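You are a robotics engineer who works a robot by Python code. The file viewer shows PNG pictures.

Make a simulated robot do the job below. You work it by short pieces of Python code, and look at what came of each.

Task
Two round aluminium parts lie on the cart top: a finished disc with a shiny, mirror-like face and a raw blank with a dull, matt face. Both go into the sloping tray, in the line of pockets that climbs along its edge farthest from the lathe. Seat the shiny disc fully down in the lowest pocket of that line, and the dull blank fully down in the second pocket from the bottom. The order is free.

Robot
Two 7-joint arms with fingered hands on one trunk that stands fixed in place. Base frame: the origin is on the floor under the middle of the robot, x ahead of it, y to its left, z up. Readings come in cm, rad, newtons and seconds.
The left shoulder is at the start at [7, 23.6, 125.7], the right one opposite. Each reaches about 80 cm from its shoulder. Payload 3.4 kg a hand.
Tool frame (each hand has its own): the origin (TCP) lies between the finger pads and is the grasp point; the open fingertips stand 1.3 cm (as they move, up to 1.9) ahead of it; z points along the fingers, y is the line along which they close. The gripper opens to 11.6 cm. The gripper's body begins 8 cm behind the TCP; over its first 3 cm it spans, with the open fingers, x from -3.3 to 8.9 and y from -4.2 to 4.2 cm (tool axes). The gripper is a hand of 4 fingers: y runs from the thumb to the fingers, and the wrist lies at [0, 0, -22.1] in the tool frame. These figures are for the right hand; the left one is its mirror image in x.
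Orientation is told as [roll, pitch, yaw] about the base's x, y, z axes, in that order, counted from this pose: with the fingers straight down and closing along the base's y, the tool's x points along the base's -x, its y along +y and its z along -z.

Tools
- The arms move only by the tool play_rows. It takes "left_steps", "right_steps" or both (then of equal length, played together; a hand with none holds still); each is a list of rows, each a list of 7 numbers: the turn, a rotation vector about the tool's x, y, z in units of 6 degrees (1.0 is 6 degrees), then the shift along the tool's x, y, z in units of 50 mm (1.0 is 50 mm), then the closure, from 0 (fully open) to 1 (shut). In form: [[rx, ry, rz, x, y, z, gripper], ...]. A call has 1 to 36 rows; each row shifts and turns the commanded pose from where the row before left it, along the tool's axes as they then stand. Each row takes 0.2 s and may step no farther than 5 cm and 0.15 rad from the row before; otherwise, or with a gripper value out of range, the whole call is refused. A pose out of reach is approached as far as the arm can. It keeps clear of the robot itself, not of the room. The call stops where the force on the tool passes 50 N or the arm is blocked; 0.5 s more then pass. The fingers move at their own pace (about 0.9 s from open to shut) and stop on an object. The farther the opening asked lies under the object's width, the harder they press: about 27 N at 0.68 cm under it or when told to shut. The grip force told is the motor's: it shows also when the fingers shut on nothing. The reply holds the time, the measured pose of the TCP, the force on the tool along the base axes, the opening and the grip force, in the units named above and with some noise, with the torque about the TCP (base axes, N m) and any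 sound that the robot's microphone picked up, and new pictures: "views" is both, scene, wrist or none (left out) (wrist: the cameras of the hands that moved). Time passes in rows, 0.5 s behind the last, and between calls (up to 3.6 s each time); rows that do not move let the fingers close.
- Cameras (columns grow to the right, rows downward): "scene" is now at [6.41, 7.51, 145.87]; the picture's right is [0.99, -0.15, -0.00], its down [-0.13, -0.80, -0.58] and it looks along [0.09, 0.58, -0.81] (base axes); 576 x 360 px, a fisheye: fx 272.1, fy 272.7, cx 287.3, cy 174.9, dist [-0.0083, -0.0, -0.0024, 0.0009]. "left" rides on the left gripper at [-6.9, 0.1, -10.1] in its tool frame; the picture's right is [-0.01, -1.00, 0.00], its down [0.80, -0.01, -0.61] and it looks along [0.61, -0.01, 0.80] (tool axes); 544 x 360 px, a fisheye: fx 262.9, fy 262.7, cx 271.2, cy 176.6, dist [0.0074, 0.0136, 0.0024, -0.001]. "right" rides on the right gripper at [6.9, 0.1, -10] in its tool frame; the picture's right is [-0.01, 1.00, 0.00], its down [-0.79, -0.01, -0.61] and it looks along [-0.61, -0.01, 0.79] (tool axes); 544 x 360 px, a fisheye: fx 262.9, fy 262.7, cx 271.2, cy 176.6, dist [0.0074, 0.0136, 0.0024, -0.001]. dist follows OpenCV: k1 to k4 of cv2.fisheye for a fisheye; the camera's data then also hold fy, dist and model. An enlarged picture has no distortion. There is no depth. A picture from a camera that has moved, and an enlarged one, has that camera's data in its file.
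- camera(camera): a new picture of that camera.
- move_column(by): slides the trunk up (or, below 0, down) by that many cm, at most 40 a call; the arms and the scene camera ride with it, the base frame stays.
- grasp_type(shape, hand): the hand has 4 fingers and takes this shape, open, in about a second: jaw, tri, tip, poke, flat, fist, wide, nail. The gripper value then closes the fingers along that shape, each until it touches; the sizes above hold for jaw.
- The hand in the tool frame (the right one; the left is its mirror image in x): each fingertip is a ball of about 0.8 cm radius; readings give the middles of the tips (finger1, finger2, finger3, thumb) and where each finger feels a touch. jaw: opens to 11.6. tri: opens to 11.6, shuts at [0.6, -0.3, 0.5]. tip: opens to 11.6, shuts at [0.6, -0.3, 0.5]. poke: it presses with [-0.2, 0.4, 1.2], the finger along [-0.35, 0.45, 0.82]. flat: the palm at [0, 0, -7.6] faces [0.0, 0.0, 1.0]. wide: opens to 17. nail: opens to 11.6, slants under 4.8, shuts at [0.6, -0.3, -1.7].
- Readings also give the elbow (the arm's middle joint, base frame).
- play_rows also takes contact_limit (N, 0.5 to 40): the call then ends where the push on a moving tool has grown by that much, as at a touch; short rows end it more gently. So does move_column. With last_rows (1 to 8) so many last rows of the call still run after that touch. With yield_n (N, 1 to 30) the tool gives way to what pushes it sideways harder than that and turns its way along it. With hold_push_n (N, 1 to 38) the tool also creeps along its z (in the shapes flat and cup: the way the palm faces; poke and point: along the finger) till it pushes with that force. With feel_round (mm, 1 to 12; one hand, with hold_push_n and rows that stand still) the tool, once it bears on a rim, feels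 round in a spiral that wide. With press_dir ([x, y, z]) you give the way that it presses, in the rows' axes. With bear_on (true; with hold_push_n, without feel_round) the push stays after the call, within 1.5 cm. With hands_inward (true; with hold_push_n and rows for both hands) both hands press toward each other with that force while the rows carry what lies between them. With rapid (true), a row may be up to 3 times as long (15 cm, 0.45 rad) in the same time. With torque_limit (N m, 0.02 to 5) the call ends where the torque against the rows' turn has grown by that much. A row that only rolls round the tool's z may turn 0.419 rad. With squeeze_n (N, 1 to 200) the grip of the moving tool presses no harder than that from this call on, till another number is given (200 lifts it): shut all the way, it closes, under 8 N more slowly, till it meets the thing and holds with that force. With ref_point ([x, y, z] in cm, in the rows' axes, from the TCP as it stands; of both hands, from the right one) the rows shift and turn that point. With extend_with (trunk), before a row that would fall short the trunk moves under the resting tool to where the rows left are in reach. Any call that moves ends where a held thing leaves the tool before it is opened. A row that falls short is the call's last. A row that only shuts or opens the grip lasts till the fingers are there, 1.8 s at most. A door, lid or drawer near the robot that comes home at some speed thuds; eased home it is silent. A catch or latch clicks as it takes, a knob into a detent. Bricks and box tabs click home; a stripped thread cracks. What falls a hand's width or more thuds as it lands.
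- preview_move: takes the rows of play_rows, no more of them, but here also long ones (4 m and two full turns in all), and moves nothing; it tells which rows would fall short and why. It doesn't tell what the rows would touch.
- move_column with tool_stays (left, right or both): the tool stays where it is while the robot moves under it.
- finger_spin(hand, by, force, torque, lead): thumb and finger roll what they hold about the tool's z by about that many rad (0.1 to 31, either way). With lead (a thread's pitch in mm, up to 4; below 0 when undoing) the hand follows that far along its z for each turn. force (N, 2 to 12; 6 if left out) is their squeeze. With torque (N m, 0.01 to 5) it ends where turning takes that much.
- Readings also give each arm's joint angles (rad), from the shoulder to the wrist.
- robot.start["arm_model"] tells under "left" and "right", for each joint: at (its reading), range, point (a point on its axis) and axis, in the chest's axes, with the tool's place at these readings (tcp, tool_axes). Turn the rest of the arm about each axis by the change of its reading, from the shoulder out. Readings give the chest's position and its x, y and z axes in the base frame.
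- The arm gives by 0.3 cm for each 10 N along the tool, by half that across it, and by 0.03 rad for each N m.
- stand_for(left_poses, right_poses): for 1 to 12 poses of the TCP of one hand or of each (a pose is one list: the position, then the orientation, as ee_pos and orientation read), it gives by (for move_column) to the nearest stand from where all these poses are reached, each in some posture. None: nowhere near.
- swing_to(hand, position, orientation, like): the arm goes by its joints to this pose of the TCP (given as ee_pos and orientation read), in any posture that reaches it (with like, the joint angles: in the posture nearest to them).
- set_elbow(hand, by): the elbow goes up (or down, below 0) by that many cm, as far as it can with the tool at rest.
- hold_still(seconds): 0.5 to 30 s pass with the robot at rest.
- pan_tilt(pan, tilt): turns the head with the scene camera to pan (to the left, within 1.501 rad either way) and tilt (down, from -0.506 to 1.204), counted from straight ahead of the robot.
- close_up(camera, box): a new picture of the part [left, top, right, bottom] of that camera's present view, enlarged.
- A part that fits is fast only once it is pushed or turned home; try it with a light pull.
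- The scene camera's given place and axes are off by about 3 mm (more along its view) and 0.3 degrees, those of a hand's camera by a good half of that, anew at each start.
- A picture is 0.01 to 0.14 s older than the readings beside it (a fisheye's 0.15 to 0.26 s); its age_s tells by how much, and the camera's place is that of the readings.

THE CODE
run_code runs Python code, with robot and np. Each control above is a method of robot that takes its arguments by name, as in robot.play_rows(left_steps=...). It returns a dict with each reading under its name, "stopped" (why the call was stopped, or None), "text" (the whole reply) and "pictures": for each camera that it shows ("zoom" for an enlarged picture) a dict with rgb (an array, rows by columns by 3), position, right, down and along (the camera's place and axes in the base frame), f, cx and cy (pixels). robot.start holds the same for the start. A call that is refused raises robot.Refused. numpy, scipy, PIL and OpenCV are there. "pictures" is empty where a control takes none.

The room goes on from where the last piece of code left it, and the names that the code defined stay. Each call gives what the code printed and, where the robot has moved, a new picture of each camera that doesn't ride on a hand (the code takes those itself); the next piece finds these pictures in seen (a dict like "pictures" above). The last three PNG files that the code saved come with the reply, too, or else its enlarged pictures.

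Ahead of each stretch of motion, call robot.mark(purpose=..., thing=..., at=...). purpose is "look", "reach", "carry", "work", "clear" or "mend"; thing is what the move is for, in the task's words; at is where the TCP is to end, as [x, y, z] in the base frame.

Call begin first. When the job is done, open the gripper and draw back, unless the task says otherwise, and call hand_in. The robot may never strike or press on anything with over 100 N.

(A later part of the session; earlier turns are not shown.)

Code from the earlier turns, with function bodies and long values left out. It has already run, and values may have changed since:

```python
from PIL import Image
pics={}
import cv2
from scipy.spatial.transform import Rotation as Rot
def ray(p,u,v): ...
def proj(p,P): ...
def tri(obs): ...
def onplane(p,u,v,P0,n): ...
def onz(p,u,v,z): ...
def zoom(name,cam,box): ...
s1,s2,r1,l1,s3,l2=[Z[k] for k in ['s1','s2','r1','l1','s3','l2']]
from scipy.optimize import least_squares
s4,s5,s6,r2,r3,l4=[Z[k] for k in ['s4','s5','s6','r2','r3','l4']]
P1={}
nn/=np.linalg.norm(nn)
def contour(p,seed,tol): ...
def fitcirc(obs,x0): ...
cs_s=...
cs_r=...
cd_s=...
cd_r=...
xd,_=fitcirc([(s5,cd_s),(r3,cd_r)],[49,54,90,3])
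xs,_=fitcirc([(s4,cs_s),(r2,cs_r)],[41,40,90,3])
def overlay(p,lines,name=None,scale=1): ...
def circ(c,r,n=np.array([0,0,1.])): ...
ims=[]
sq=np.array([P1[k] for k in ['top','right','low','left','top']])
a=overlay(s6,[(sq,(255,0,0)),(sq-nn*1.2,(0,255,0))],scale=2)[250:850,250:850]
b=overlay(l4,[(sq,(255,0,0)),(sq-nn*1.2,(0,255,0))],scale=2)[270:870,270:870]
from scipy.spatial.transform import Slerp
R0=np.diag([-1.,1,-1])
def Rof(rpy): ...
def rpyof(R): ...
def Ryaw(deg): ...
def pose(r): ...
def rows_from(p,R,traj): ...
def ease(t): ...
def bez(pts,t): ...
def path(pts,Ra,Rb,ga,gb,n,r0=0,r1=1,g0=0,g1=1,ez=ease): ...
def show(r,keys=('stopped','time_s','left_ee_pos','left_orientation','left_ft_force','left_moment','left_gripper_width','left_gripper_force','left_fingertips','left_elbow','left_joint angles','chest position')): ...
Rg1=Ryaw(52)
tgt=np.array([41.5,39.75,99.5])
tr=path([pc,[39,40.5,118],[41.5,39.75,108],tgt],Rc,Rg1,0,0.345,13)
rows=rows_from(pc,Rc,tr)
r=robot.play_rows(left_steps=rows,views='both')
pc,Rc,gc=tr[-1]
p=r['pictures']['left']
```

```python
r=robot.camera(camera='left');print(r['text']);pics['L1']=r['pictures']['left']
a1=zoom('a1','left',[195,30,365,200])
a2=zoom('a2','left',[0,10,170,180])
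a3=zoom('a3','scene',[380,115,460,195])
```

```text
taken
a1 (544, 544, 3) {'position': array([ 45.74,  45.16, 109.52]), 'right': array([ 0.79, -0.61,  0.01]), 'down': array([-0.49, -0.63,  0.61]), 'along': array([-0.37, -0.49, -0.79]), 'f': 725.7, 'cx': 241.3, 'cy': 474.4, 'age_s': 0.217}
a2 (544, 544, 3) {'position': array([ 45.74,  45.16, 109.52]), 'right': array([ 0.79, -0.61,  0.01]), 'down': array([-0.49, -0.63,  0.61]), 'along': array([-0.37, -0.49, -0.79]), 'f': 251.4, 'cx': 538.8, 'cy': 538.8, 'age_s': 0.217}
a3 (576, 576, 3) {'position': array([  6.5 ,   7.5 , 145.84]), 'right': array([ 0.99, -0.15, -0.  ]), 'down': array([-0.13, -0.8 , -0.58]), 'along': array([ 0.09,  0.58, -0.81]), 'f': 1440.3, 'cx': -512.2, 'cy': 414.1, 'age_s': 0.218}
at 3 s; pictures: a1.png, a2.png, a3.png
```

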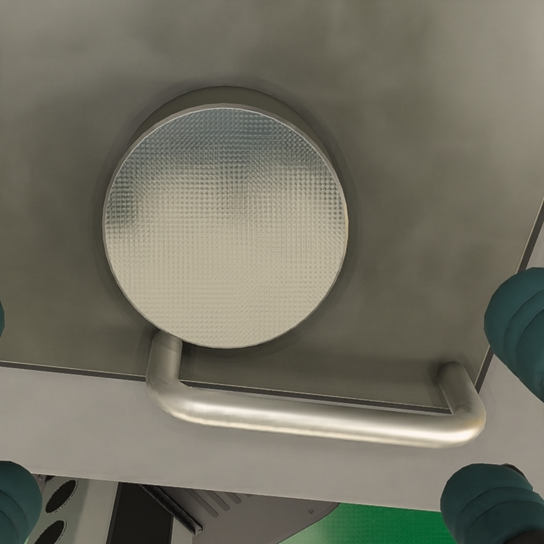

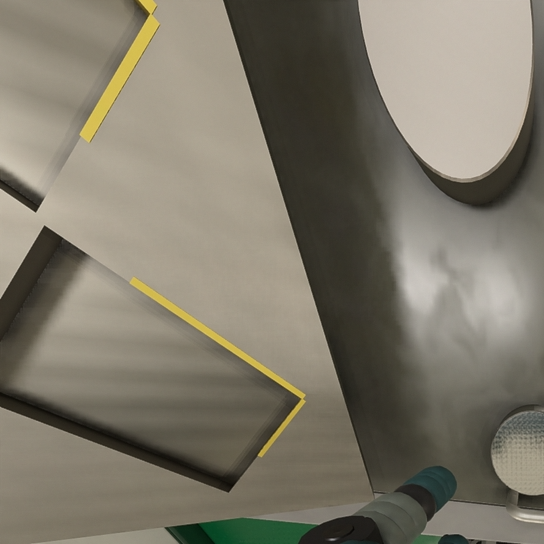

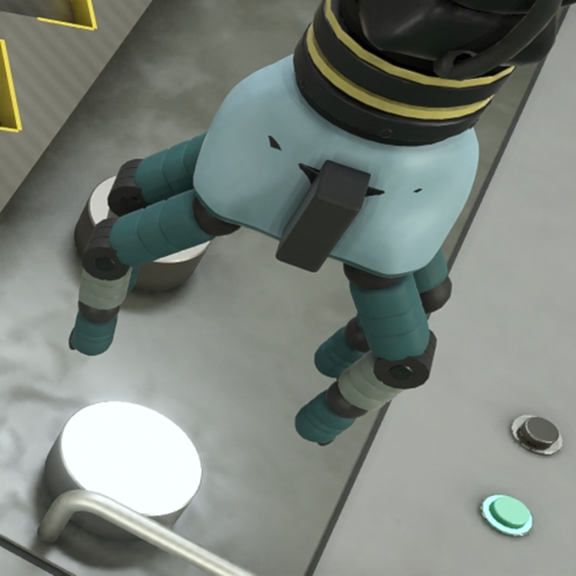

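```python
cs_a=np.array([(102,226),(110,182),(135,139),(175,111),(222,102),(272,113),(312,142),(340,184),(349,230),(338,280),(308,320),(268,343),(225,349),(180,341),(138,313),(111,272)])
for z in [90.0,90.3,90.6,90.9]:
    Q=np.array([onz(a1,u,v,z) for u,v in cs_a])
    rr=least_squares(lambda x:np.hypot(Q[:,0]-x[0],Q[:,1]-x[1])-x[2],[41,40,3]);print(z,rr.x,np.std(rr.fun))
print(fitcirc([(a1,cs_a),(s4,cs_s),(r2,cs_r)],[41,40,90,3]))
print(fitcirc([(a1,cs_a),(r2,cs_r)],[41,40,90,3]))
print(fitcirc([(a1,cs_a),(s4,cs_s)],[41,40,90,3]))
for k,a,b,c in [('right',(336,201),(141,151),(44,226)),('low',(371,390),(395,167),(301,399)),('left',(196,373),(423,428),(229,492))]:
    print(k,tri([(s6,*a),(l4,*b),(a2,*c)]),tri([(l4,*b),(a2,*c)]),tri([(s6,*a),(a2,*c)]))
print('foot2',tri([(s4,401,472),(r2,62,342),(a1,452,372)]))
print('corner',tri([(s6,317,556),(l1,495,222),(r1,339,76),(a2,373,492)]))
```

```text
90.0 [41.31 39.87  3.34] 0.02264643330669685
90.3 [41.38 39.95  3.29] 0.022298383614483535
90.6 [41.45 40.03  3.24] 0.02195033392227038
90.9 [41.52 40.11  3.19] 0.021602284230056685
(array([41.48, 39.86, 90.34,  3.25]), np.float64(0.11792445178358925))
(array([41.35, 39.89, 90.14,  3.29]), np.float64(0.09099964160009406))
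(array([41.44, 39.93, 90.39,  3.27]), np.float64(0.1013129733715931))
right (array([35.12, 57.3 , 96.76]), [0.2805598346086659, 0.2360582287599485, 0.10757024910059419]) (array([35.02, 57.46, 96.75]), [0.10528875451766416, 0.10528875451766508]) (array([35.16, 57.05, 96.86]), [0.14515625235694224, 0.1451562523569144])
low (array([34.7 , 50.95, 94.45]), [0.2751881721340657, 0.21515235216928408, 0.10708877205539094]) (array([34.62, 51.06, 94.5 ]), [0.09484070925356676, 0.09484070925355995]) (array([34.74, 50.79, 94.52]), [0.1661957820688209, 0.1661957820688248])
left (array([28.34, 50.52, 96.71]), [0.22812772409576895, 0.21644340710324358, 0.058033801959869874]) (array([28.22, 50.62, 96.69]), [0.09943579916866387, 0.0994357991686356]) (array([28.41, 50.38, 96.75]), [0.11178414584676521, 0.11178414584675579])
foot2 (array([44.1 , 30.99, 87.91]), [0.07003993790092222, 0.07450752148161913, 0.029608430140439828])
corner (array([31.31, 45.51, 92.91]), [0.3115634728805049, 0.13172601803294437, 0.2987284343853356, 0.2688540471336144])
at 3 s; pictures: none, as the robot has not moved
```

```python
np.set_printoptions(precision=3,suppress=True,linewidth=150)
print(robot.preview_move(left_steps=[[0,0,0,0,0,0,gc]]))
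def camR(p): return np.array([p['right'],p['down'],p['along']]).T
p0,Rr0=pose(robot.start)
print(Rr0.T@(pics['left']['position']-p0), Rr0.T@camR(pics['left']))
Mt=np.array([-6.9,0.1,-10.1]); MR=Rr0.T@camR(pics['left'])
def tcp_from_cam(p):
    R=camR(p)@MR.T
    return p['position']-R@Mt, rpyof(R)
print(tcp_from_cam(a1),tcp_from_cam(a2),tcp_from_cam(pics['L1']))
```

```text
{'stopped': None, 'text': 'every row is in reach\nleft fingertips at the last pose, as now bent (base frame): [[39.1, 43.7, 99.1], [36.7, 40.7, 99.1], [43.8, 35.2, 99.1], [46.3, 38.1, 99.1]]', 'every row is in reach': '', 'left fingertips at the last pose, as now bent (base frame)': [[39.1, 43.7, 99.1], [36.7, 40.7, 99.1], [43.8, 35.2, 99.1], [46.3, 38.1, 99.1]], 'pictures': {}}
[ -6.77   0.14 -10.1 ] [[-0.008  0.797  0.604]
 [-1.    -0.005 -0.006]
 [-0.001 -0.604  0.797]]
(array([41.595, 39.59 , 99.45 ]), array([-0.006,  0.004,  0.907])) (array([41.595, 39.59 , 99.45 ]), array([-0.006,  0.004,  0.907])) (array([41.595, 39.59 , 99.45 ]), array([-0.006,  0.004,  0.907]))
at 3 s; pictures: scene
```

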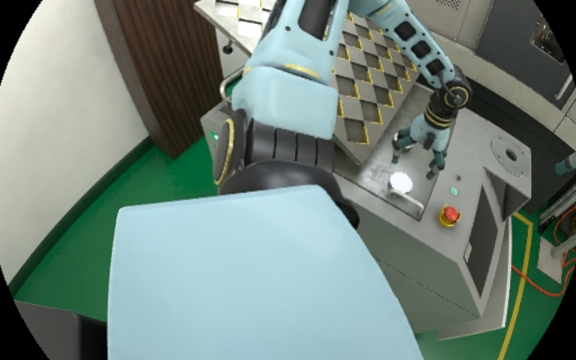

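```python
KEY='left fingertips at the last pose, as now bent (base frame)'
def cmd_pose(g,tipz=0.5):
    out=[]
    for d in [(0,0,0),(20,0,0),(-20,0,0),(0,20,0),(0,-20,0),(0,0,20),(0,0,-20)]:
        q=robot.preview_move(left_steps=[[0,0,0,*map(float,d),g]])
        out.append(np.mean(q[KEY],0))
    out=np.array(out)
    A=np.array([out[1]-out[2],out[3]-out[4],out[5]-out[6]]).T/200
    U,S,Vt=np.linalg.svd(A);R=U@Vt
    return out.mean(0)-R[:,2]*tipz,R
for i in range(2):
    pp,RR=cmd_pose(gc);print(pp,rpyof(RR))
```

```text
[41.484 39.414 99.621] [-0.002 -0.002  0.908]
[41.484 39.414 99.621] [-0.002 -0.002  0.908]
at 3 s; pictures: scene
```

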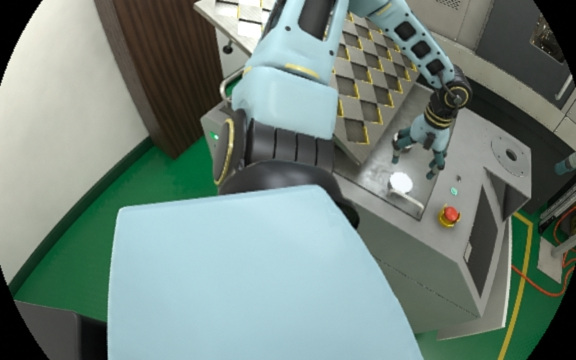

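```python
rw=[[0,0,1.3,0.9,0,0,gc]]*8
q=robot.preview_move(left_steps=rw);print(np.mean(q[KEY],0)-RR[:,2]*0.5)
for mode in [0,0.5,1]:
    p_,R_=pp.copy(),RR.copy()
    for w in rw:
        rv=np.radians(np.array(w[:3])*6)
        p_=p_+R_@Rot.from_rotvec(rv*mode).as_matrix()@(np.array(w[3:6])*5);R_=R_@Rot.from_rotvec(rv).as_matrix()
    print(mode,p_)
```

```text
[10.349 25.075 99.5  ]
0 [10.354 25.078 99.541]
0.5 [ 9.45  27.228 99.538]
1 [ 8.696 29.436 99.536]
at 3 s; pictures: scene
```

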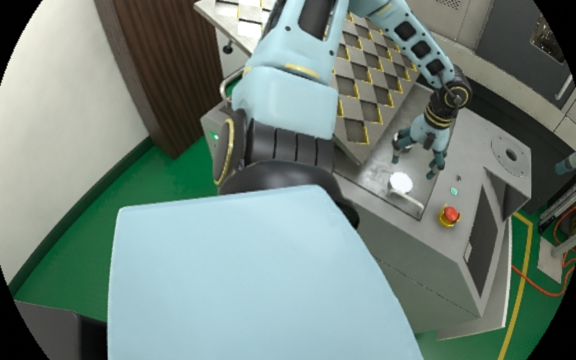

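```python
pc,Rc=pp,RR
tgt=np.array([41.44,39.88,90.35])
tr=path([pc,[41.44,39.88,95],tgt],Rc,Rg1,gc,gc,7,r1=0.6)
r=robot.play_rows(left_steps=rows_from(pc,Rc,tr),views='none');print(r['text'].split('right_ee_pos')[0],r['stopped'])
pc,Rc,gc=tr[-1]
b1=zoom('b1','left',[130,40,410,320])
print(tcp_from_cam(b1))
```

```text
time_s: 5.3
left_ee_pos: [41.68, 39.93, 91.36]
left_orientation: [-0.051, 0.01, 0.909]
left_ft_force: [-2.4, 8.2, 34.8]
left_moment: [-1.45, -1.0, 0.17]
left_gripper_width: 7.45
left_gripper_force: 0.0
left_shape: jaw
left_fingertips: [[-1.91, 4.5, 0.47], [1.86, 4.53, 0.49], [1.89, -4.54, 0.27], [-1.87, -4.55, 0.53]]
left_touch: [-, -, [1.75, -4.92, 1.13], [-1.32, -4.46, 0.99]]
left_joint angles: [-0.771, 2.175, 0.08, 1.824, -1.189, 0.709, -0.316]
left_elbow: [20.11, 45.85, 134.85]
 None
b1 (544, 544, 3) {'position': array([ 45.37,  45.94, 101.44]), 'right': array([ 0.793, -0.607,  0.053]), 'down': array([-0.505, -0.606,  0.614]), 'along': array([-0.341, -0.513, -0.788]), 'f': 413.3, 'cx': 274.7, 'cy': 263.7, 'age_s': 0.229}
(array([41.541, 40.017, 91.446]), array([-0.052,  0.013,  0.909]))
at 5 s; pictures: scene, b1.png
```

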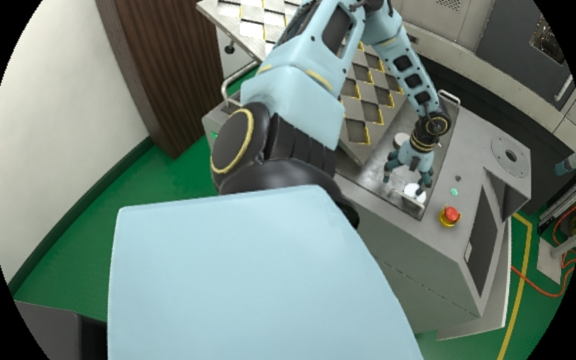

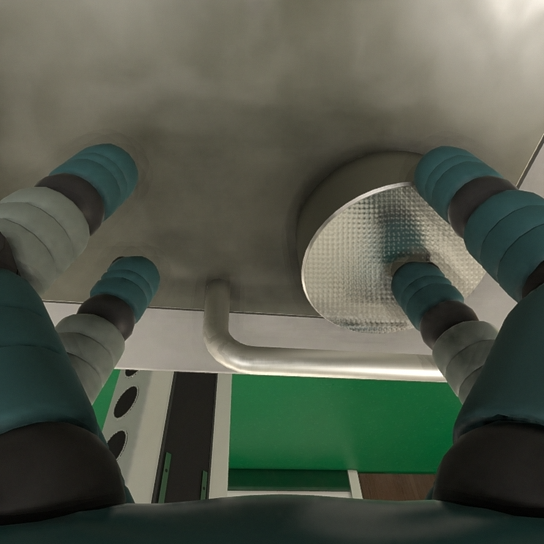

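```python
pts=np.array([(302,275),(310,245),(335,213),(370,193),(410,184),(385,333),(345,327),(315,305)])
Q=np.array([onz(b1,u,v,90.4) for u,v in pts])
rr=least_squares(lambda x:np.hypot(Q[:,0]-x[0],Q[:,1]-x[1])-x[2],[44,37,3]);print(rr.x,np.std(rr.fun))
pc,Rc=cmd_pose(gc);print(pc,rpyof(Rc))
tgt=np.array([pc[0],pc[1],95.0])
robot.mark(purpose='mend',thing='shiny disc',at=[float(x) for x in tgt])
tr=path([pc,tgt],Rc,Rg1,gc,gc,4)
r=robot.play_rows(left_steps=rows_from(pc,Rc,tr),views='none');print(r['text'].split('right_ee_pos')[0],r['stopped'])
pc,Rc,gc=tr[-1]
b2=zoom('b2','left',[200,30,440,270])
b3=zoom('b3','scene',[370,130,450,210])
print(tcp_from_cam(b2))
```

```text
[43.75  35.865  3.273] 0.034949953574954534
[41.432 39.868 90.393] [-0.     0.     0.907]
time_s: 7.3
left_ee_pos: [41.44, 39.94, 94.92]
left_orientation: [0.001, 0.001, 0.907]
left_ft_force: [0.1, 0.3, 0.1]
left_moment: [0.01, 0.04, 0.0]
left_gripper_width: 7.7
left_gripper_force: 0.0
left_shape: jaw
left_fingertips: [[-1.91, 4.5, 0.47], [1.86, 4.53, 0.49], [1.98, -4.64, 0.48], [-1.87, -4.55, 0.53]]
left_joint angles: [-0.627, 2.206, 0.033, 1.883, -1.171, 0.815, -0.29]
left_elbow: [18.72, 45.42, 137.4]
 None
b2 (544, 544, 3) {'position': array([ 45.64,  45.43, 104.85]), 'right': array([ 0.795, -0.607, -0.   ]), 'down': array([-0.481, -0.63 ,  0.609]), 'along': array([-0.37 , -0.484, -0.793]), 'f': 467.5, 'cx': 147.4, 'cy': 342.0, 'age_s': 0.208}
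b3 (576, 576, 3) {'position': array([  6.53,   7.51, 145.84]), 'right': array([ 0.988, -0.154, -0.003]), 'down': array([-0.127, -0.802, -0.584]), 'along': array([ 0.088,  0.577, -0.812]), 'f': 1525.0, 'cx': -478.9, 'cy': 319.9, 'age_s': 0.21}
(array([41.44 , 39.878, 94.792]), array([0.001, 0.006, 0.911]))
at 7 s; pictures: scene, b2.png, b3.png
```

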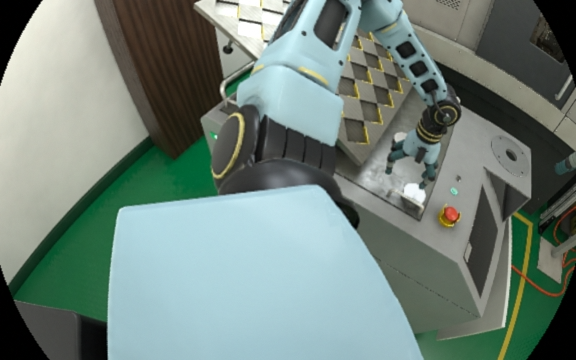

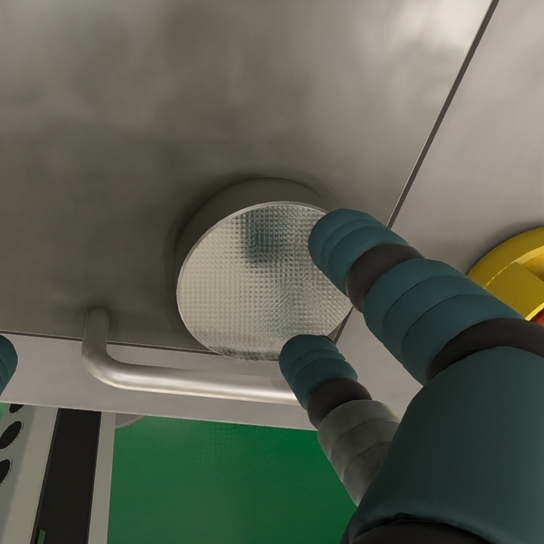

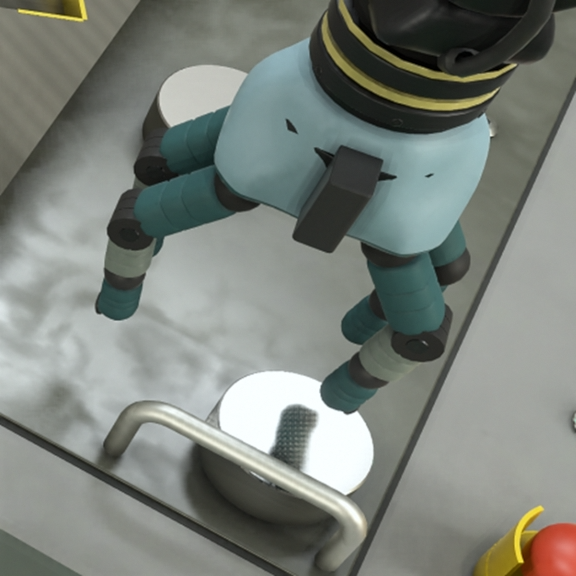

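```python
def fit1(p,pts,z,x0):
    Q=np.array([onz(p,u,v,z) for u,v in pts])
    rr=least_squares(lambda x:np.hypot(Q[:,0]-x[0],Q[:,1]-x[1])-x[2],x0);return rr.x,np.std(rr.fun)
cb2=np.array([(176,294),(183,265),(202,236),(235,211),(275,201),(305,203),(322,209),(350,312),(335,331),(270,360),(240,359),(208,347),(185,324)])
for z in [90.2,90.4,90.6]: print(z,fit1(b2,cb2,z,[44,36,3]))
print(fitcirc([(b2,cb2),(b1,pts)],[44,36,90.4,3.2]))
cb3=np.array([(217,410),(228,386),(255,372),(285,371),(315,380),(368,428),(374,455),(366,480),(348,495)])
print(fitcirc([(b2,cb2),(b3,cb3)],[44,36,90.4,3.2]))
print('foot1',tri([(s4,114,316),(r2,274,147),(b2,97,317),(b1,217,288)]))
# handle bar: rays through the bar's middle in two cameras
def planeof(p,a,b):
    o,d1=ray(p,*a);_,d2=ray(p,*b);n=np.cross(d1,d2);return o,n/np.linalg.norm(n)
o,n=planeof(a1,(200,405),(440,431))
for uv in [(190,273),(400,383)]: print('bar',onplane(s4,*uv,o,n))
```

```text
90.2 (array([43.765, 35.691,  3.344]), np.float64(0.02767560078487556))
90.4 (array([43.79 , 35.824,  3.298]), np.float64(0.02729777688337736))
90.6 (array([43.816, 35.957,  3.253]), np.float64(0.026919952981876227))
(array([43.772, 35.78 , 90.328,  3.313]), np.float64(0.03222205653017859))
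(array([43.852, 35.877, 90.516,  3.281]), np.float64(0.060990031921215944))
foot1 (array([37.201, 37.63 , 88.19 ]), [0.1748187221221506, 0.377400974987093, 0.222990466092097, 0.31128438513511286])
bar [38.351 36.835 91.773]
bar [42.958 32.216 91.781]
at 7 s; pictures: none, as the robot has not moved
```

```python
E,e=tri([(pics['right'],369,75),(pics['scene'],450.5,215.5),(pics['L1'],440,133.5)]);print('estop',E,e)
print('green',tri([(pics['right'],392,106),(pics['scene'],454.3,191),(pics['L1'],457,21)]))
sdir=np.array([1,1,0])/2**.5
D1=np.array([43.81,35.88,90.5])
Rg1=Ryaw(45)
G1=D1+0.52*sdir; G1[2]=90.45
for sx in (-1.9,1.9):
    for sy in (-4.85,4.85):
        f=G1+Rg1@[sx,sy,0.5];print(f,'bar',(f[0]+f[1]-75.18)/2**.5,'estop',np.linalg.norm((f-E)[:2]))
tgt=G1+[0,0,3.6]
robot.mark(purpose='reach',thing='shiny disc',at=[float(x) for x in G1])
tr=path([pc,[G1[0],G1[1],95.2],tgt],Rc,Rg1,gc,0.30,5)
r=robot.play_rows(left_steps=rows_from(pc,Rc,tr),views='none');print(r['text'].split('right_ee_pos')[0],r['stopped'])
pc,Rc,gc=tr[-1]
b4=zoom('b4','left',[150,30,390,270])
print(tcp_from_cam(b4))
lines=[(circ(D1,3.26),(255,0,0))]
for sx in (-1.9,1.9):
    for sy in (-4.85,4.85):
        f=G1+Rg1@[sx,sy,0]; lines.append((circ([f[0],f[1],91.8],0.9),(0,255,0)))
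overlay(b4,lines,'b4.png',2);
```

```text
estop [52.199 27.869 90.392] [0.28275726930039446, 0.1540179140200941, 0.33172183815092515]
green (array([59.248, 35.552, 87.925]), [0.26716411333122325, 0.13870387327148398, 0.14337913737100988])
[48.951 34.162 89.95 ] bar 5.609051583151325 estop 7.081514550129262
[42.092 41.021 89.95 ] bar 5.609051583151335 estop 16.586673851900024
[46.264 31.475 89.95 ] bar 1.8090515831513325 estop 6.944590100456938
[39.405 38.334 89.95 ] bar 1.8090515831513325 estop 16.52867910055053
time_s: 8.7
left_ee_pos: [44.05, 36.36, 94.08]
left_orientation: [0.007, 0.001, 0.787]
left_ft_force: [0.6, -0.2, -0.1]
left_moment: [0.03, -0.01, -0.03]
left_gripper_width: 8.2
left_gripper_force: 0.1
left_shape: jaw
left_fingertips: [[-1.78, 4.81, 0.49], [1.9, 4.9, 0.53], [1.89, -4.86, 0.5], [-1.89, -4.76, 0.45]]
left_joint angles: [-0.803, 2.302, 0.201, 1.82, -1.14, 0.803, -0.33]
left_elbow: [22.35, 43.57, 136.17]
 None
b4 (544, 544, 3) {'position': array([ 48.89,  41.32, 103.95]), 'right': array([ 0.715, -0.699, -0.006]), 'down': array([-0.552, -0.57 ,  0.608]), 'along': array([-0.429, -0.431, -0.794]), 'f': 494.4, 'cx': 274.9, 'cy': 339.5, 'age_s': 0.215}
(array([44.011, 36.37 , 93.884]), array([0.008, 0.005, 0.789]))
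at 9 s; pictures: scene, b4.png
```

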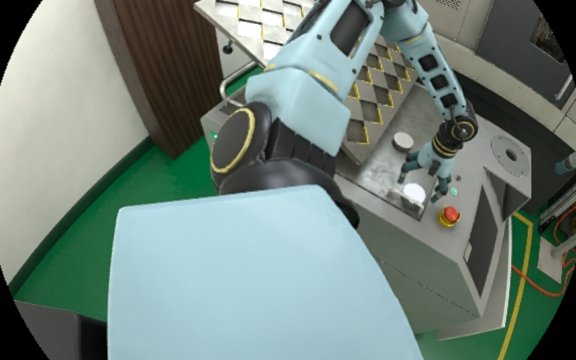

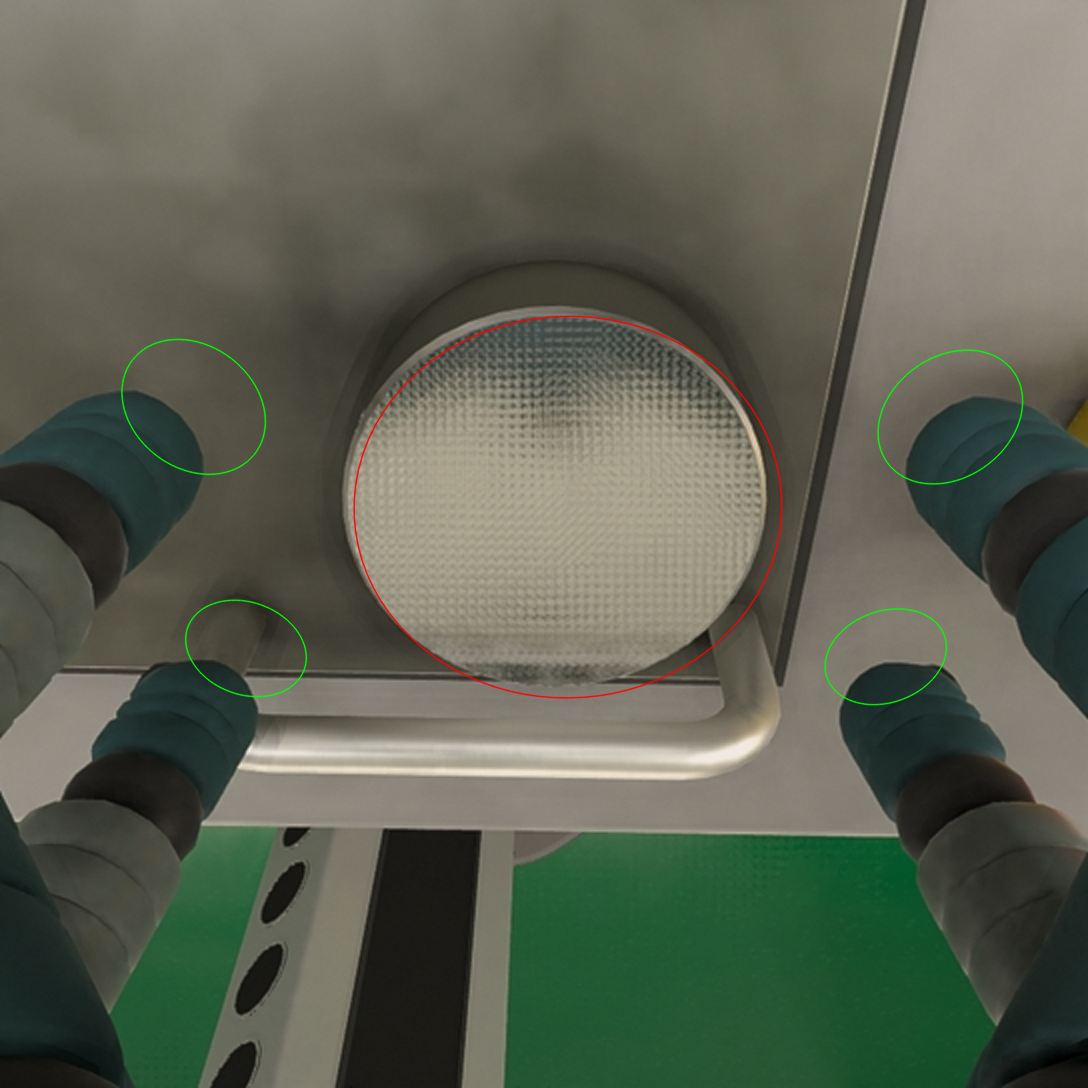

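```python
cb4=np.array([(343,495),(360,415),(405,358),(470,320),(555,306),(640,321),(705,362),(750,420),(767,495),(752,570),(705,633),(640,672),(560,686),(470,670),(400,625),(357,560)])/2
print(fit1(b4,cb4,90.5,[44,36,3]))
G1=np.array([44.15,36.33,90.45])
tr=path([pc,G1],Rc,Rg1,gc,gc,7,ez=lambda t:t)
r=robot.play_rows(left_steps=rows_from(pc,Rc,tr),views='none',contact_limit=6);print(r['text'].split('right_ee_pos')[0],r['stopped'])
pc,Rc,gc=tr[-1]
b5=zoom('b5','left',[150,50,390,290])
print(tcp_from_cam(b5))
```

```text
(array([43.811, 36.133,  3.216]), np.float64(0.018069252861183445))
time_s: 10.6
left_ee_pos: [44.19, 36.38, 90.42]
left_orientation: [0.005, -0.001, 0.787]
left_ft_force: [0.1, -0.4, -0.3]
left_moment: [0.01, -0.01, 0.01]
left_gripper_width: 8.2
left_gripper_force: 0.1
left_shape: jaw
left_fingertips: [[-1.78, 4.81, 0.49], [1.9, 4.9, 0.53], [1.89, -4.86, 0.5], [-1.89, -4.76, 0.45]]
left_joint angles: [-0.932, 2.327, 0.225, 1.768, -1.159, 0.719, -0.319]
left_elbow: [23.88, 43.14, 134.87]
 None
b5 (544, 544, 3) {'position': array([ 49.  ,  41.5 , 100.29]), 'right': array([ 0.714, -0.7  , -0.003]), 'down': array([-0.554, -0.568,  0.608]), 'along': array([-0.427, -0.433, -0.794]), 'f': 509.9, 'cx': 274.9, 'cy': 289.0, 'age_s': 0.211}
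(array([44.143, 36.531, 90.224]), array([0.004, 0.005, 0.788]))
at 11 s; pictures: scene, b5.png
```

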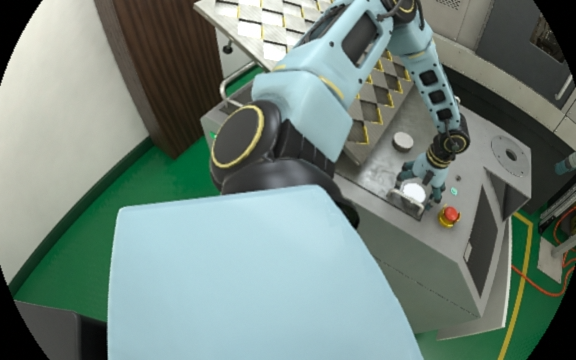

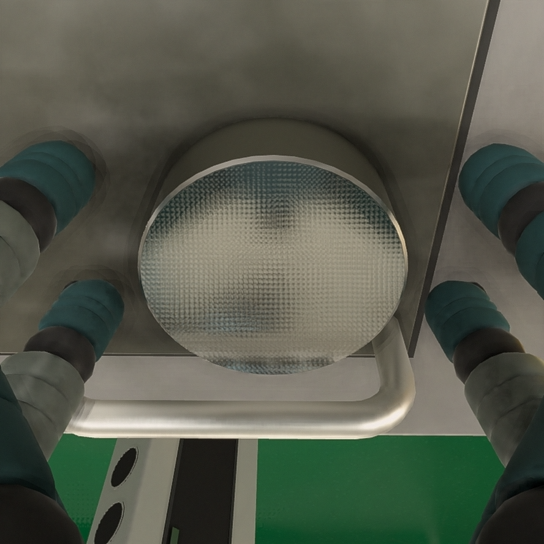

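```python
cb5=np.array([(138,264),(146,227),(172,191),(215,165),(272,155),(330,166),(374,193),(400,229),(408,268),(398,308),(370,342),(325,367),(272,376),(218,366),(175,339),(147,303)])
print(fit1(b5,cb5,90.5,[44,36,3]),fitcirc([(b4,cb4),(b5,cb5)],[44,36,90.4,3.2]))
r=robot.play_rows(left_steps=[[0,0,0,0,0,0,0.75]],squeeze_n=20,views='none');print(r['text'].split('right_ee_pos')[0],r['stopped'])
gc=0.75
b6=zoom('b6','left',[150,50,390,290])
```

```text
(array([43.83 , 36.323,  3.202]), np.float64(0.017183231931960172)) (array([43.546, 35.958, 89.912,  3.375]), np.float64(0.05335832462147899))
time_s: 12.2
left_ee_pos: [44.16, 36.38, 90.37]
left_orientation: [0.005, 0.001, 0.787]
left_ft_force: [0.3, -0.3, 0.9]
left_mean force: [-0.05, 0.14, -0.06]
left_moment: [-0.01, 0.01, -0.01]
left_gripper_width: 4.47
left_gripper_force: 20.3
left_shape: jaw
left_fingertips: [[-1.97, 2.84, 0.43], [1.82, 3.44, 0.46], [1.92, -3.33, 0.48], [-1.93, -2.56, 0.3]]
left_touch: [[-1.51, 2.45, 0.36], [1.76, 3.04, 0.48], [1.7, -2.89, 0.5], [-1.54, -2.28, 0.38]]
left_joint angles: [-0.934, 2.327, 0.225, 1.768, -1.159, 0.717, -0.319]
left_elbow: [24.01, 42.98, 134.72]
 None
b6 (544, 544, 3) {'position': array([ 48.98,  41.5 , 100.24]), 'right': array([ 0.714, -0.7  , -0.003]), 'down': array([-0.554, -0.568,  0.609]), 'along': array([-0.428, -0.433, -0.793]), 'f': 509.9, 'cx': 274.9, 'cy': 289.0, 'age_s': 0.225}
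at 12 s; pictures: scene, b6.png
```

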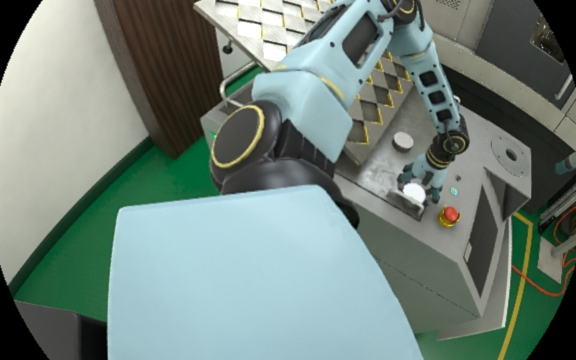

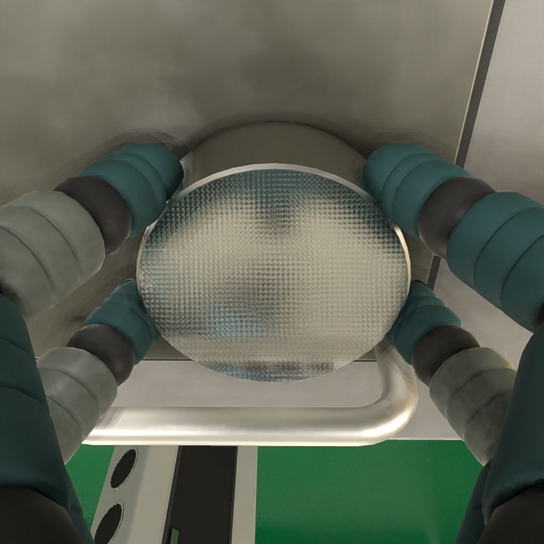

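```python
cb6=np.array([(136,270),(146,232),(172,198),(215,173),(272,163),(330,173),(376,199),(403,236),(411,275),(400,315),(372,348),(326,373),(272,382),(216,372),(174,346),(146,310)])
def toolcam(p):
    q=dict(p);q['position']=Mt.copy();q['right'],q['down'],q['along']=MR.T;return q
Mt=np.array([-6.9,0.1,-10.1])
MR=np.array([[-0.008,-1.0,0.0],[0.797,-0.006,-0.605],[0.605,-0.005,0.797]]).T
U,S,Vt=np.linalg.svd(MR);MR=U@Vt
for z in [-0.3,-0.1,0.1,0.3]: print(z,fit1(toolcam(b6),cb6,z,[0,0,3]))
# tray bundle
cor={'top':(1,0),'low':(-1,0),'right':(0,1),'left':(0,-1)}
OBS=[]
def add(p,cam,i,j,k,u,v): OBS.append((p,cam,i,j,k,u,v))
for k,a in [('top',(166,176)),('right',(336,201)),('low',(371,390)),('left',(196,373))]: add(s6,'s',0,0,k,*a)
for k,a in [('top',(307,16)),('right',(463,44)),('low',(497,218)),('left',(339,196))]: add(s6,'s',0,1,k,*a)
add(s6,'s',1,0,'low',161,169);add(s6,'s',1,0,'left',2,147)
for (i,j,k,a) in [(1,0,'top',(95,154)),(1,0,'right',(210,175)),(1,1,'top',(195,59)),(1,1,'right',(299,83)),(1,1,'left',(211,172)),(0,2,'top',(403,108)),(0,2,'right',(492,127)),(0,2,'left',(421,213)),(0,3,'top',(471,28)),(2,0,'right',(75,32))]: add(s2,'s',i,j,k,*a)
for k,a in [('top',(184,428)),('right',(141,151)),('low',(395,167)),('left',(423,428))]: add(l4,'l0',0,0,k,*a)
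add(l4,'l0',0,1,'left',133,143);add(l4,'l0',1,0,'low',178,437)
for (i,j,k,a) in [(1,0,'top',(162,431)),(1,0,'right',(133,294)),(1,0,'left',(295,424)),(1,1,'left',(128,290)),(0,1,'top',(98,129)),(1,1,'low',(93,134)),(2,0,'right',(10,446))]: add(l1,'l0',i,j,k,*a)
for (i,j,k,a) in [(0,0,'right',(44,226)),(0,0,'low',(301,399)),(0,0,'left',(229,492)),(0,1,'left',(37,212)),(0,1,'low',(149,14))]: add(a2,'l1',i,j,k,*a)
def trayframe(x):
    az,sl,ro=x[3:6]
    n=np.array([np.sin(sl)*np.cos(az),np.sin(sl)*np.sin(az),np.cos(sl)])
    u=np.array([-np.cos(sl)*np.cos(az),-np.cos(sl)*np.sin(az),np.sin(sl)]);v=np.cross(u,n)
    u,v=np.cos(ro)*u+np.sin(ro)*v,-np.sin(ro)*u+np.cos(ro)*v
    return np.array(x[:3]),u,v,n
def corner(x,i,j,k):
    o,u,v,n=trayframe(x);a,b=cor[k];return o+(i*x[6]+a*x[7])*u+(j*x[6]+b*x[7])*v
def shifted(p,d):
    q=dict(p);Rr=Rot.from_rotvec(d[3:]).as_matrix();q['position']=p['position']+d[:3]
    for k in ['right','down','along']: q[k]=Rr@p[k]
    return q
def bundle(OBS,sig):
    cams=list(sig)
    def res(x):
        out=[]
        for p,c,i,j,k,u,v in OBS:
            d=x[8+6*cams.index(c):][:6];out+=list((proj(shifted(p,d),corner(x,i,j,k))[0]-[u,v])/1.2)
        for m,c in enumerate(cams):
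            d=x[8+6*m:][:6];out+=list(d[:3]/sig[c][0])+list(d[3:]/sig[c][1])
        return out
    x0=np.r_[31.7,54,96.6,np.radians(-45),np.radians(30),0,9.9,4.85,np.zeros(6*len(cams))]
    rr=least_squares(res,x0,loss='soft_l1',f_scale=1.5)
    print('centre',rr.x[:3],'az,slope,roll',np.degrees(rr.x[3:6]),'pitch,side',rr.x[6],rr.x[7]*2**.5,'rms',np.std(rr.fun))
    for m,c in enumerate(cams): print(c,rr.x[8+6*m:][:6])
    return rr
rr=bundle(OBS,{'s':(0.3,0.005),'l0':(0.17,0.004),'l1':(0.17,0.004)});XT=rr.x[:8]
print(np.round(rr.fun[:2*len(OBS)].reshape(-1,2),1).tolist())
def sqr(x,i,j): return np.array([corner(x,i,j,k) for k in ['top','right','low','left','top']])
overlay(shifted(s3,rr.x[8:14]),[(sqr(XT,i,j),(255,0,0)) for i in range(6) for j in range(6)],'o3.png',2);
```

```text
-0.3 (array([0.556, 0.068, 3.253]), np.float64(0.01649928892557628))
-0.1 (array([0.708, 0.067, 3.319]), np.float64(0.016836009107731028))
0.1 (array([0.86 , 0.066, 3.385]), np.float64(0.01717272928988548))
0.3 (array([1.012, 0.066, 3.452]), np.float64(0.017509449472040264))
centre [31.69  53.976 96.85 ] az,slope,roll [-45.083  29.301  -0.278] pitch,side 9.853285306936398 6.777066134124847 rms 2.2256370822678613
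s [-0.205  0.088  0.101  0.002 -0.003  0.003]
l0 [ 0.021 -0.056 -0.087 -0.001 -0.     0.003]
l1 [ 0.039  0.027  0.052 -0.     0.002 -0.003]
[[0.7, -0.2], [0.3, -0.6], [-1.0, 0.4], [0.9, -0.1], [0.9, -0.5], [-0.7, 0.3], [-0.3, 0.6], [0.8, -0.2], [0.1, 0.5], [-20.6, -3.6], [-0.6, 0.3], [-0.4, 0.8], [-0.3, 0.7], [0.0, 0.4], [0.9, 1.0], [-1.4, -1.1], [-0.5, 0.1], [1.1, -0.1], [0.7, -1.1], [0.4, 0.7], [0.3, -0.1], [0.4, 0.5], [0.0, 0.2], [-0.5, -0.6], [-0.3, -0.1], [0.4, -1.5], [0.2, 1.2], [-0.2, 0.2], [-0.2, 0.0], [-0.3, 0.1], [-0.3, 0.6], [0.9, 0.1], [-0.5, 0.0], [0.2, -0.3], [0.8, -0.7], [-0.2, -0.0], [-1.5, 0.5], [0.5, 0.2]]
at 12 s; pictures: o3.png
```

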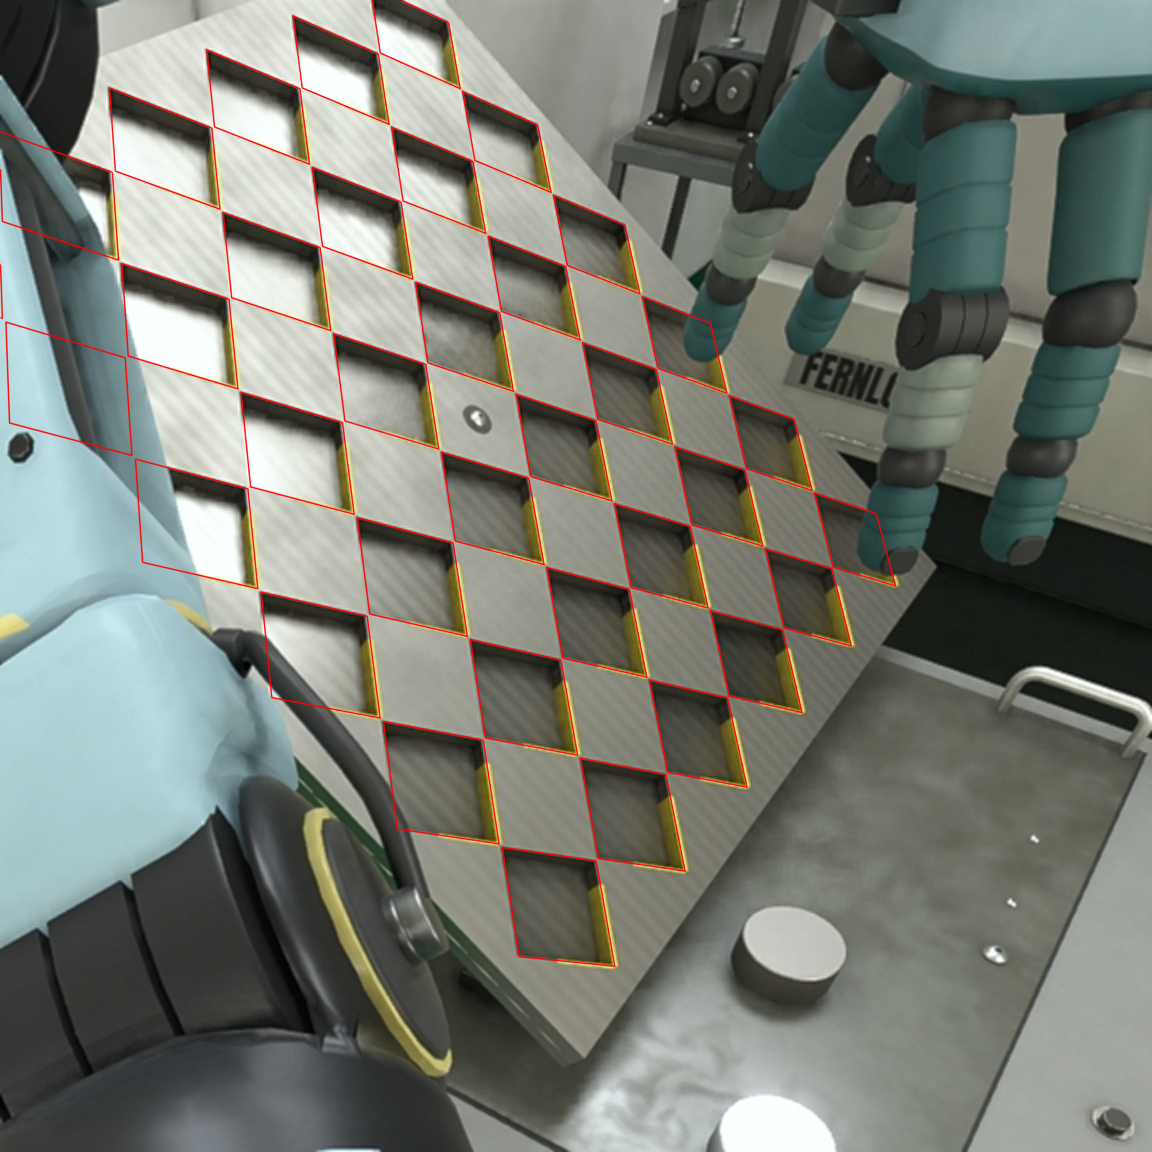

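```python
OBS=[o for o in OBS if not (o[0] is s6 and o[2:5]==(1,0,'left'))]
rr=bundle(OBS,{'s':(0.3,0.005),'l0':(0.17,0.004),'l1':(0.17,0.004)});XT=rr.x[:8].copy()
o,u,v,n=trayframe(XT)
Rp1=np.array([-v,u,-n]).T; print(np.linalg.det(Rp1),rpyof(Rp1))
dt1=np.array([0.56,0.07,2.25])   # centre of the disc's underside in the tool frame
pre1=o+4.0*n-Rp1@dt1
pc,Rc=cmd_pose(gc,0.42);print(pc,rpyof(Rc),pre1)
pc=np.array([44.15,36.33,90.45]);Rc=Rg1
q1=pc+0.5*sdir+[0,0,0.2];q2=pc+1.25*sdir+[0,0,0.4];q3=pc+1.9*sdir+[0,0,1.1]
tr=[(q1,Rc,gc),(q2,Rc,gc),(q3,Rc,gc)]+path([q3,q3+1.5*sdir+[0,0,7],pre1+6*n+[1,-2,0],pre1],Rc,Rp1,gc,gc,13,r0=0.15,r1=0.9,ez=lambda t:0.5*t+0.5*(3*t*t-2*t**3))
for q,Q,g in tr:
    rim=circ(q+Q@dt1,3.25,Q[:,2]);top=rim-Q[:,2]*2.5
    a=(rim-o)@u;h=(rim-o)@n
    print(q,'tray clr',h[a>-9].min().round(1) if (a>-9).any() else None,'bar',np.hypot((np.r_[rim,top][:,:2].sum(1)-75.18)/2**.5,np.r_[rim,top][:,2]-91.8).min().round(2))
rows=rows_from(pc,Rc,tr)
print(robot.preview_move(left_steps=rows)['text'])
```

```text
centre [31.672 53.989 96.829] az,slope,roll [-44.947  29.201  -0.114] pitch,side 9.8677037987236 6.785459385393364 rms 0.5566744456190622
s [-0.184  0.078  0.049  0.002 -0.003  0.003]
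l0 [ 0.015 -0.052 -0.062 -0.001  0.     0.002]
l1 [ 0.04   0.026  0.046 -0.     0.003 -0.003]
0.9999999999999999 [ 0.51  -0.001  0.788]
[44.125 36.418 90.395] [-0.    -0.     0.785] [ 34.268  52.189 102.251]
[44.504 36.684 90.65 ] tray clr None bar 1.0
[45.034 37.214 90.85 ] tray clr None bar 1.38
[45.494 37.674 91.55 ] tray clr None bar 1.84
[45.577 37.876 92.546] tray clr None bar 2.27
[45.496 38.298 93.883] tray clr None bar 2.29
[45.144 39.008 95.488] tray clr None bar 2.92
[44.461 40.04  97.259] tray clr None bar 4.25
[43.444 41.377 99.061] tray clr None bar 5.83
[ 42.151  42.955 100.742] tray clr 7.7 bar 7.36
[ 40.682  44.673 102.153] tray clr 8.0 bar 8.66
[ 39.165  46.414 103.171] tray clr 7.9 bar 9.59
[ 37.726  48.057 103.722] tray clr 7.5 bar 10.1
[ 36.471  49.505 103.801] tray clr 6.9 bar 10.18
[ 35.468  50.69  103.478] tray clr 6.0 bar 9.92
[ 34.739  51.583 102.896] tray clr 4.9 bar 9.47
[ 34.268  52.189 102.251] tray clr 4.0 bar 8.97
every row is in reach
left fingertips at the last pose, as now bent (base frame): [[33.8, 55.4, 103.2], [30.6, 53.2, 103.5], [34.9, 48.9, 100.1], [37.1, 52.1, 100.7]]
at 12 s; pictures: scene
```

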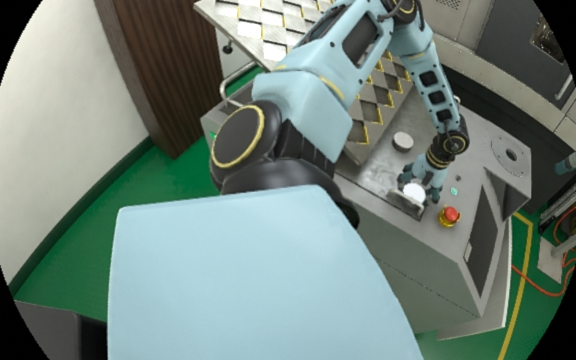

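```python
robot.mark(purpose='carry',thing='shiny disc',at=[float(x) for x in o-1.05*n-Rp1@dt1])
r=robot.play_rows(left_steps=rows,views='none');print(r['text'].split('right_ee_pos')[0],r['stopped'])
pc,Rc,gc=tr[-1]
c0=robot.camera(camera='left')['pictures']['left']
c1=zoom('c1','left',[130,0,410,280])
c2=zoom('c2','left',[170,0,370,150])
print(tcp_from_cam(c1))
overlay(c1,[(sqr(XT,i,j),(255,0,0)) for i in range(2) for j in range(2)],'c1o.png',2);
```

```text
time_s: 15.9
left_ee_pos: [34.44, 52.4, 102.27]
left_orientation: [0.509, -0.001, 0.787]
left_ft_force: [-1.0, 0.3, -0.6]
left_moment: [0.02, -0.03, -0.02]
left_gripper_width: 4.43
left_gripper_force: 19.7
left_shape: jaw
left_fingertips: [[-1.83, 2.68, 0.4], [1.82, 3.44, 0.46], [1.92, -3.33, 0.48], [-1.89, -2.56, 0.41]]
left_touch: [[-1.56, 2.35, 0.37], [1.63, 2.97, 0.49], [1.72, -3.0, 0.45], [-1.62, -2.32, 0.45]]
left_joint angles: [-0.456, 2.26, -0.126, 1.792, -1.281, 1.306, -0.513]
left_elbow: [17.21, 44.76, 139.76]
 None
c1 (544, 544, 3) {'position': array([ 42.62,  53.75, 110.95]), 'right': array([ 0.625, -0.61 , -0.487]), 'down': array([-0.349, -0.776,  0.525]), 'along': array([-0.698, -0.158, -0.698]), 'f': 387.4, 'cx': 274.7, 'cy': 354.7, 'age_s': 0.217}
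c2 (544, 544, 3) {'position': array([ 42.62,  53.75, 110.95]), 'right': array([ 0.625, -0.61 , -0.487]), 'down': array([-0.349, -0.776,  0.525]), 'along': array([-0.698, -0.158, -0.698]), 'f': 575.2, 'cx': 275.4, 'cy': 541.7, 'age_s': 0.217}
(array([ 34.329,  52.269, 102.08 ]), array([ 0.509, -0.   ,  0.788]))
at 16 s; pictures: scene, c1.png, c2.png, c1o.png
```

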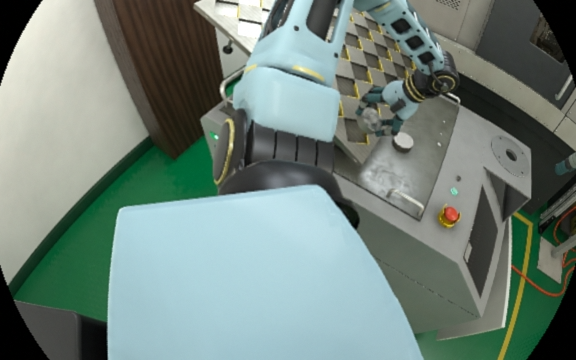

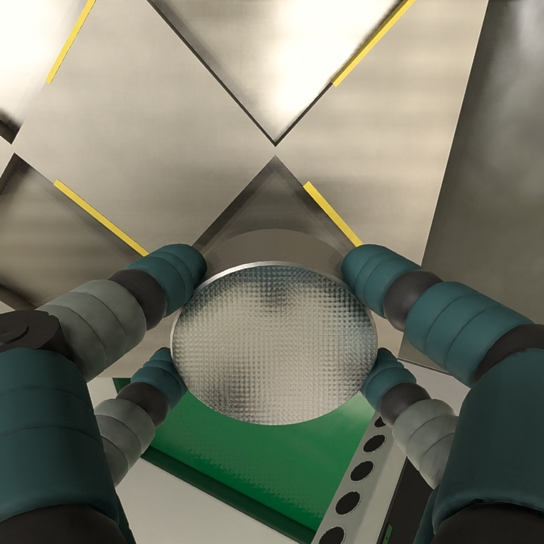

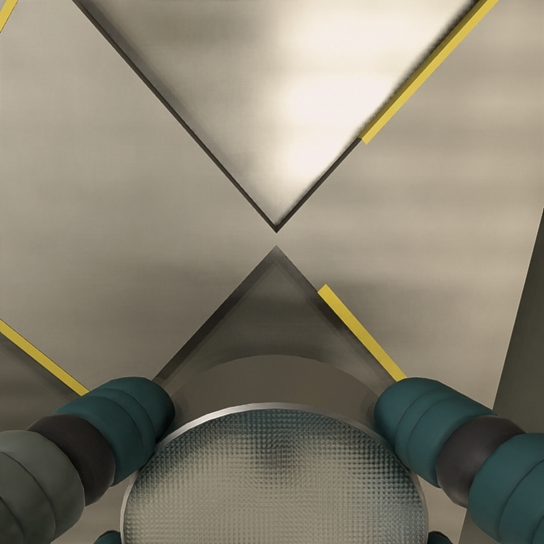

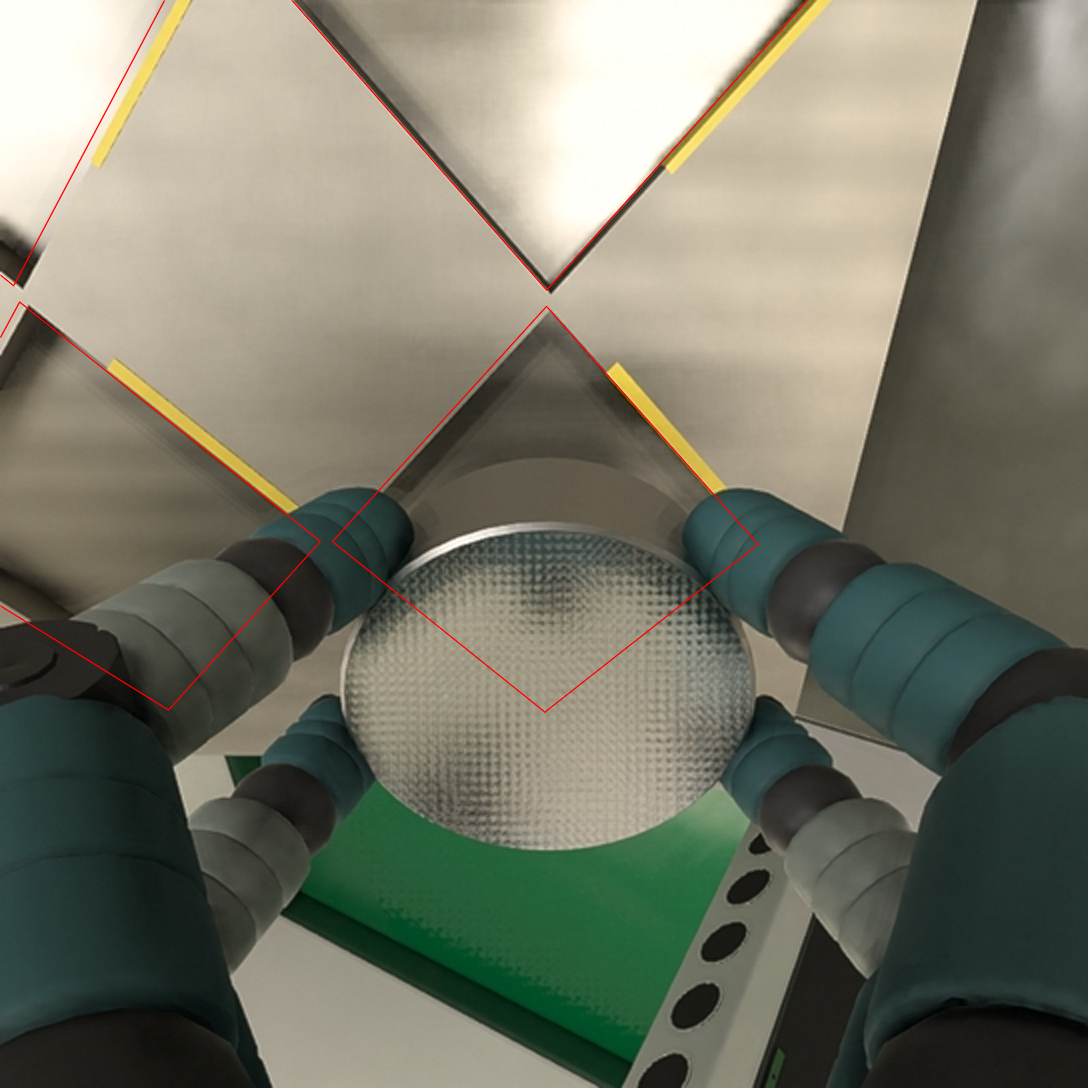

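```python
c3=zoom('c3','left',[30,20,200,190])
c4=zoom('c4','left',[190,110,355,275])
c5=zoom('c5','scene',[330,75,410,165])
```

```text
c3 (544, 544, 3) {'position': array([ 42.62,  53.75, 110.95]), 'right': array([ 0.625, -0.61 , -0.487]), 'down': array([-0.349, -0.776,  0.525]), 'along': array([-0.698, -0.158, -0.698]), 'f': 440.7, 'cx': 666.2, 'cy': 472.7, 'age_s': 0.217}
c4 (544, 544, 3) {'position': array([ 42.62,  53.75, 110.95]), 'right': array([ 0.625, -0.61 , -0.487]), 'down': array([-0.349, -0.776,  0.525]), 'along': array([-0.698, -0.158, -0.698]), 'f': 798.8, 'cx': 267.2, 'cy': 216.4, 'age_s': 0.217}
c5 (576, 576, 3) {'position': array([  6.51,   7.56, 145.88]), 'right': array([ 0.988, -0.154, -0.002]), 'down': array([-0.127, -0.802, -0.584]), 'along': array([ 0.088,  0.577, -0.812]), 'f': 1521.1, 'cx': -221.7, 'cy': 631.7, 'age_s': 0.218}
at 16 s; pictures: c3.png, c4.png, c5.png
```

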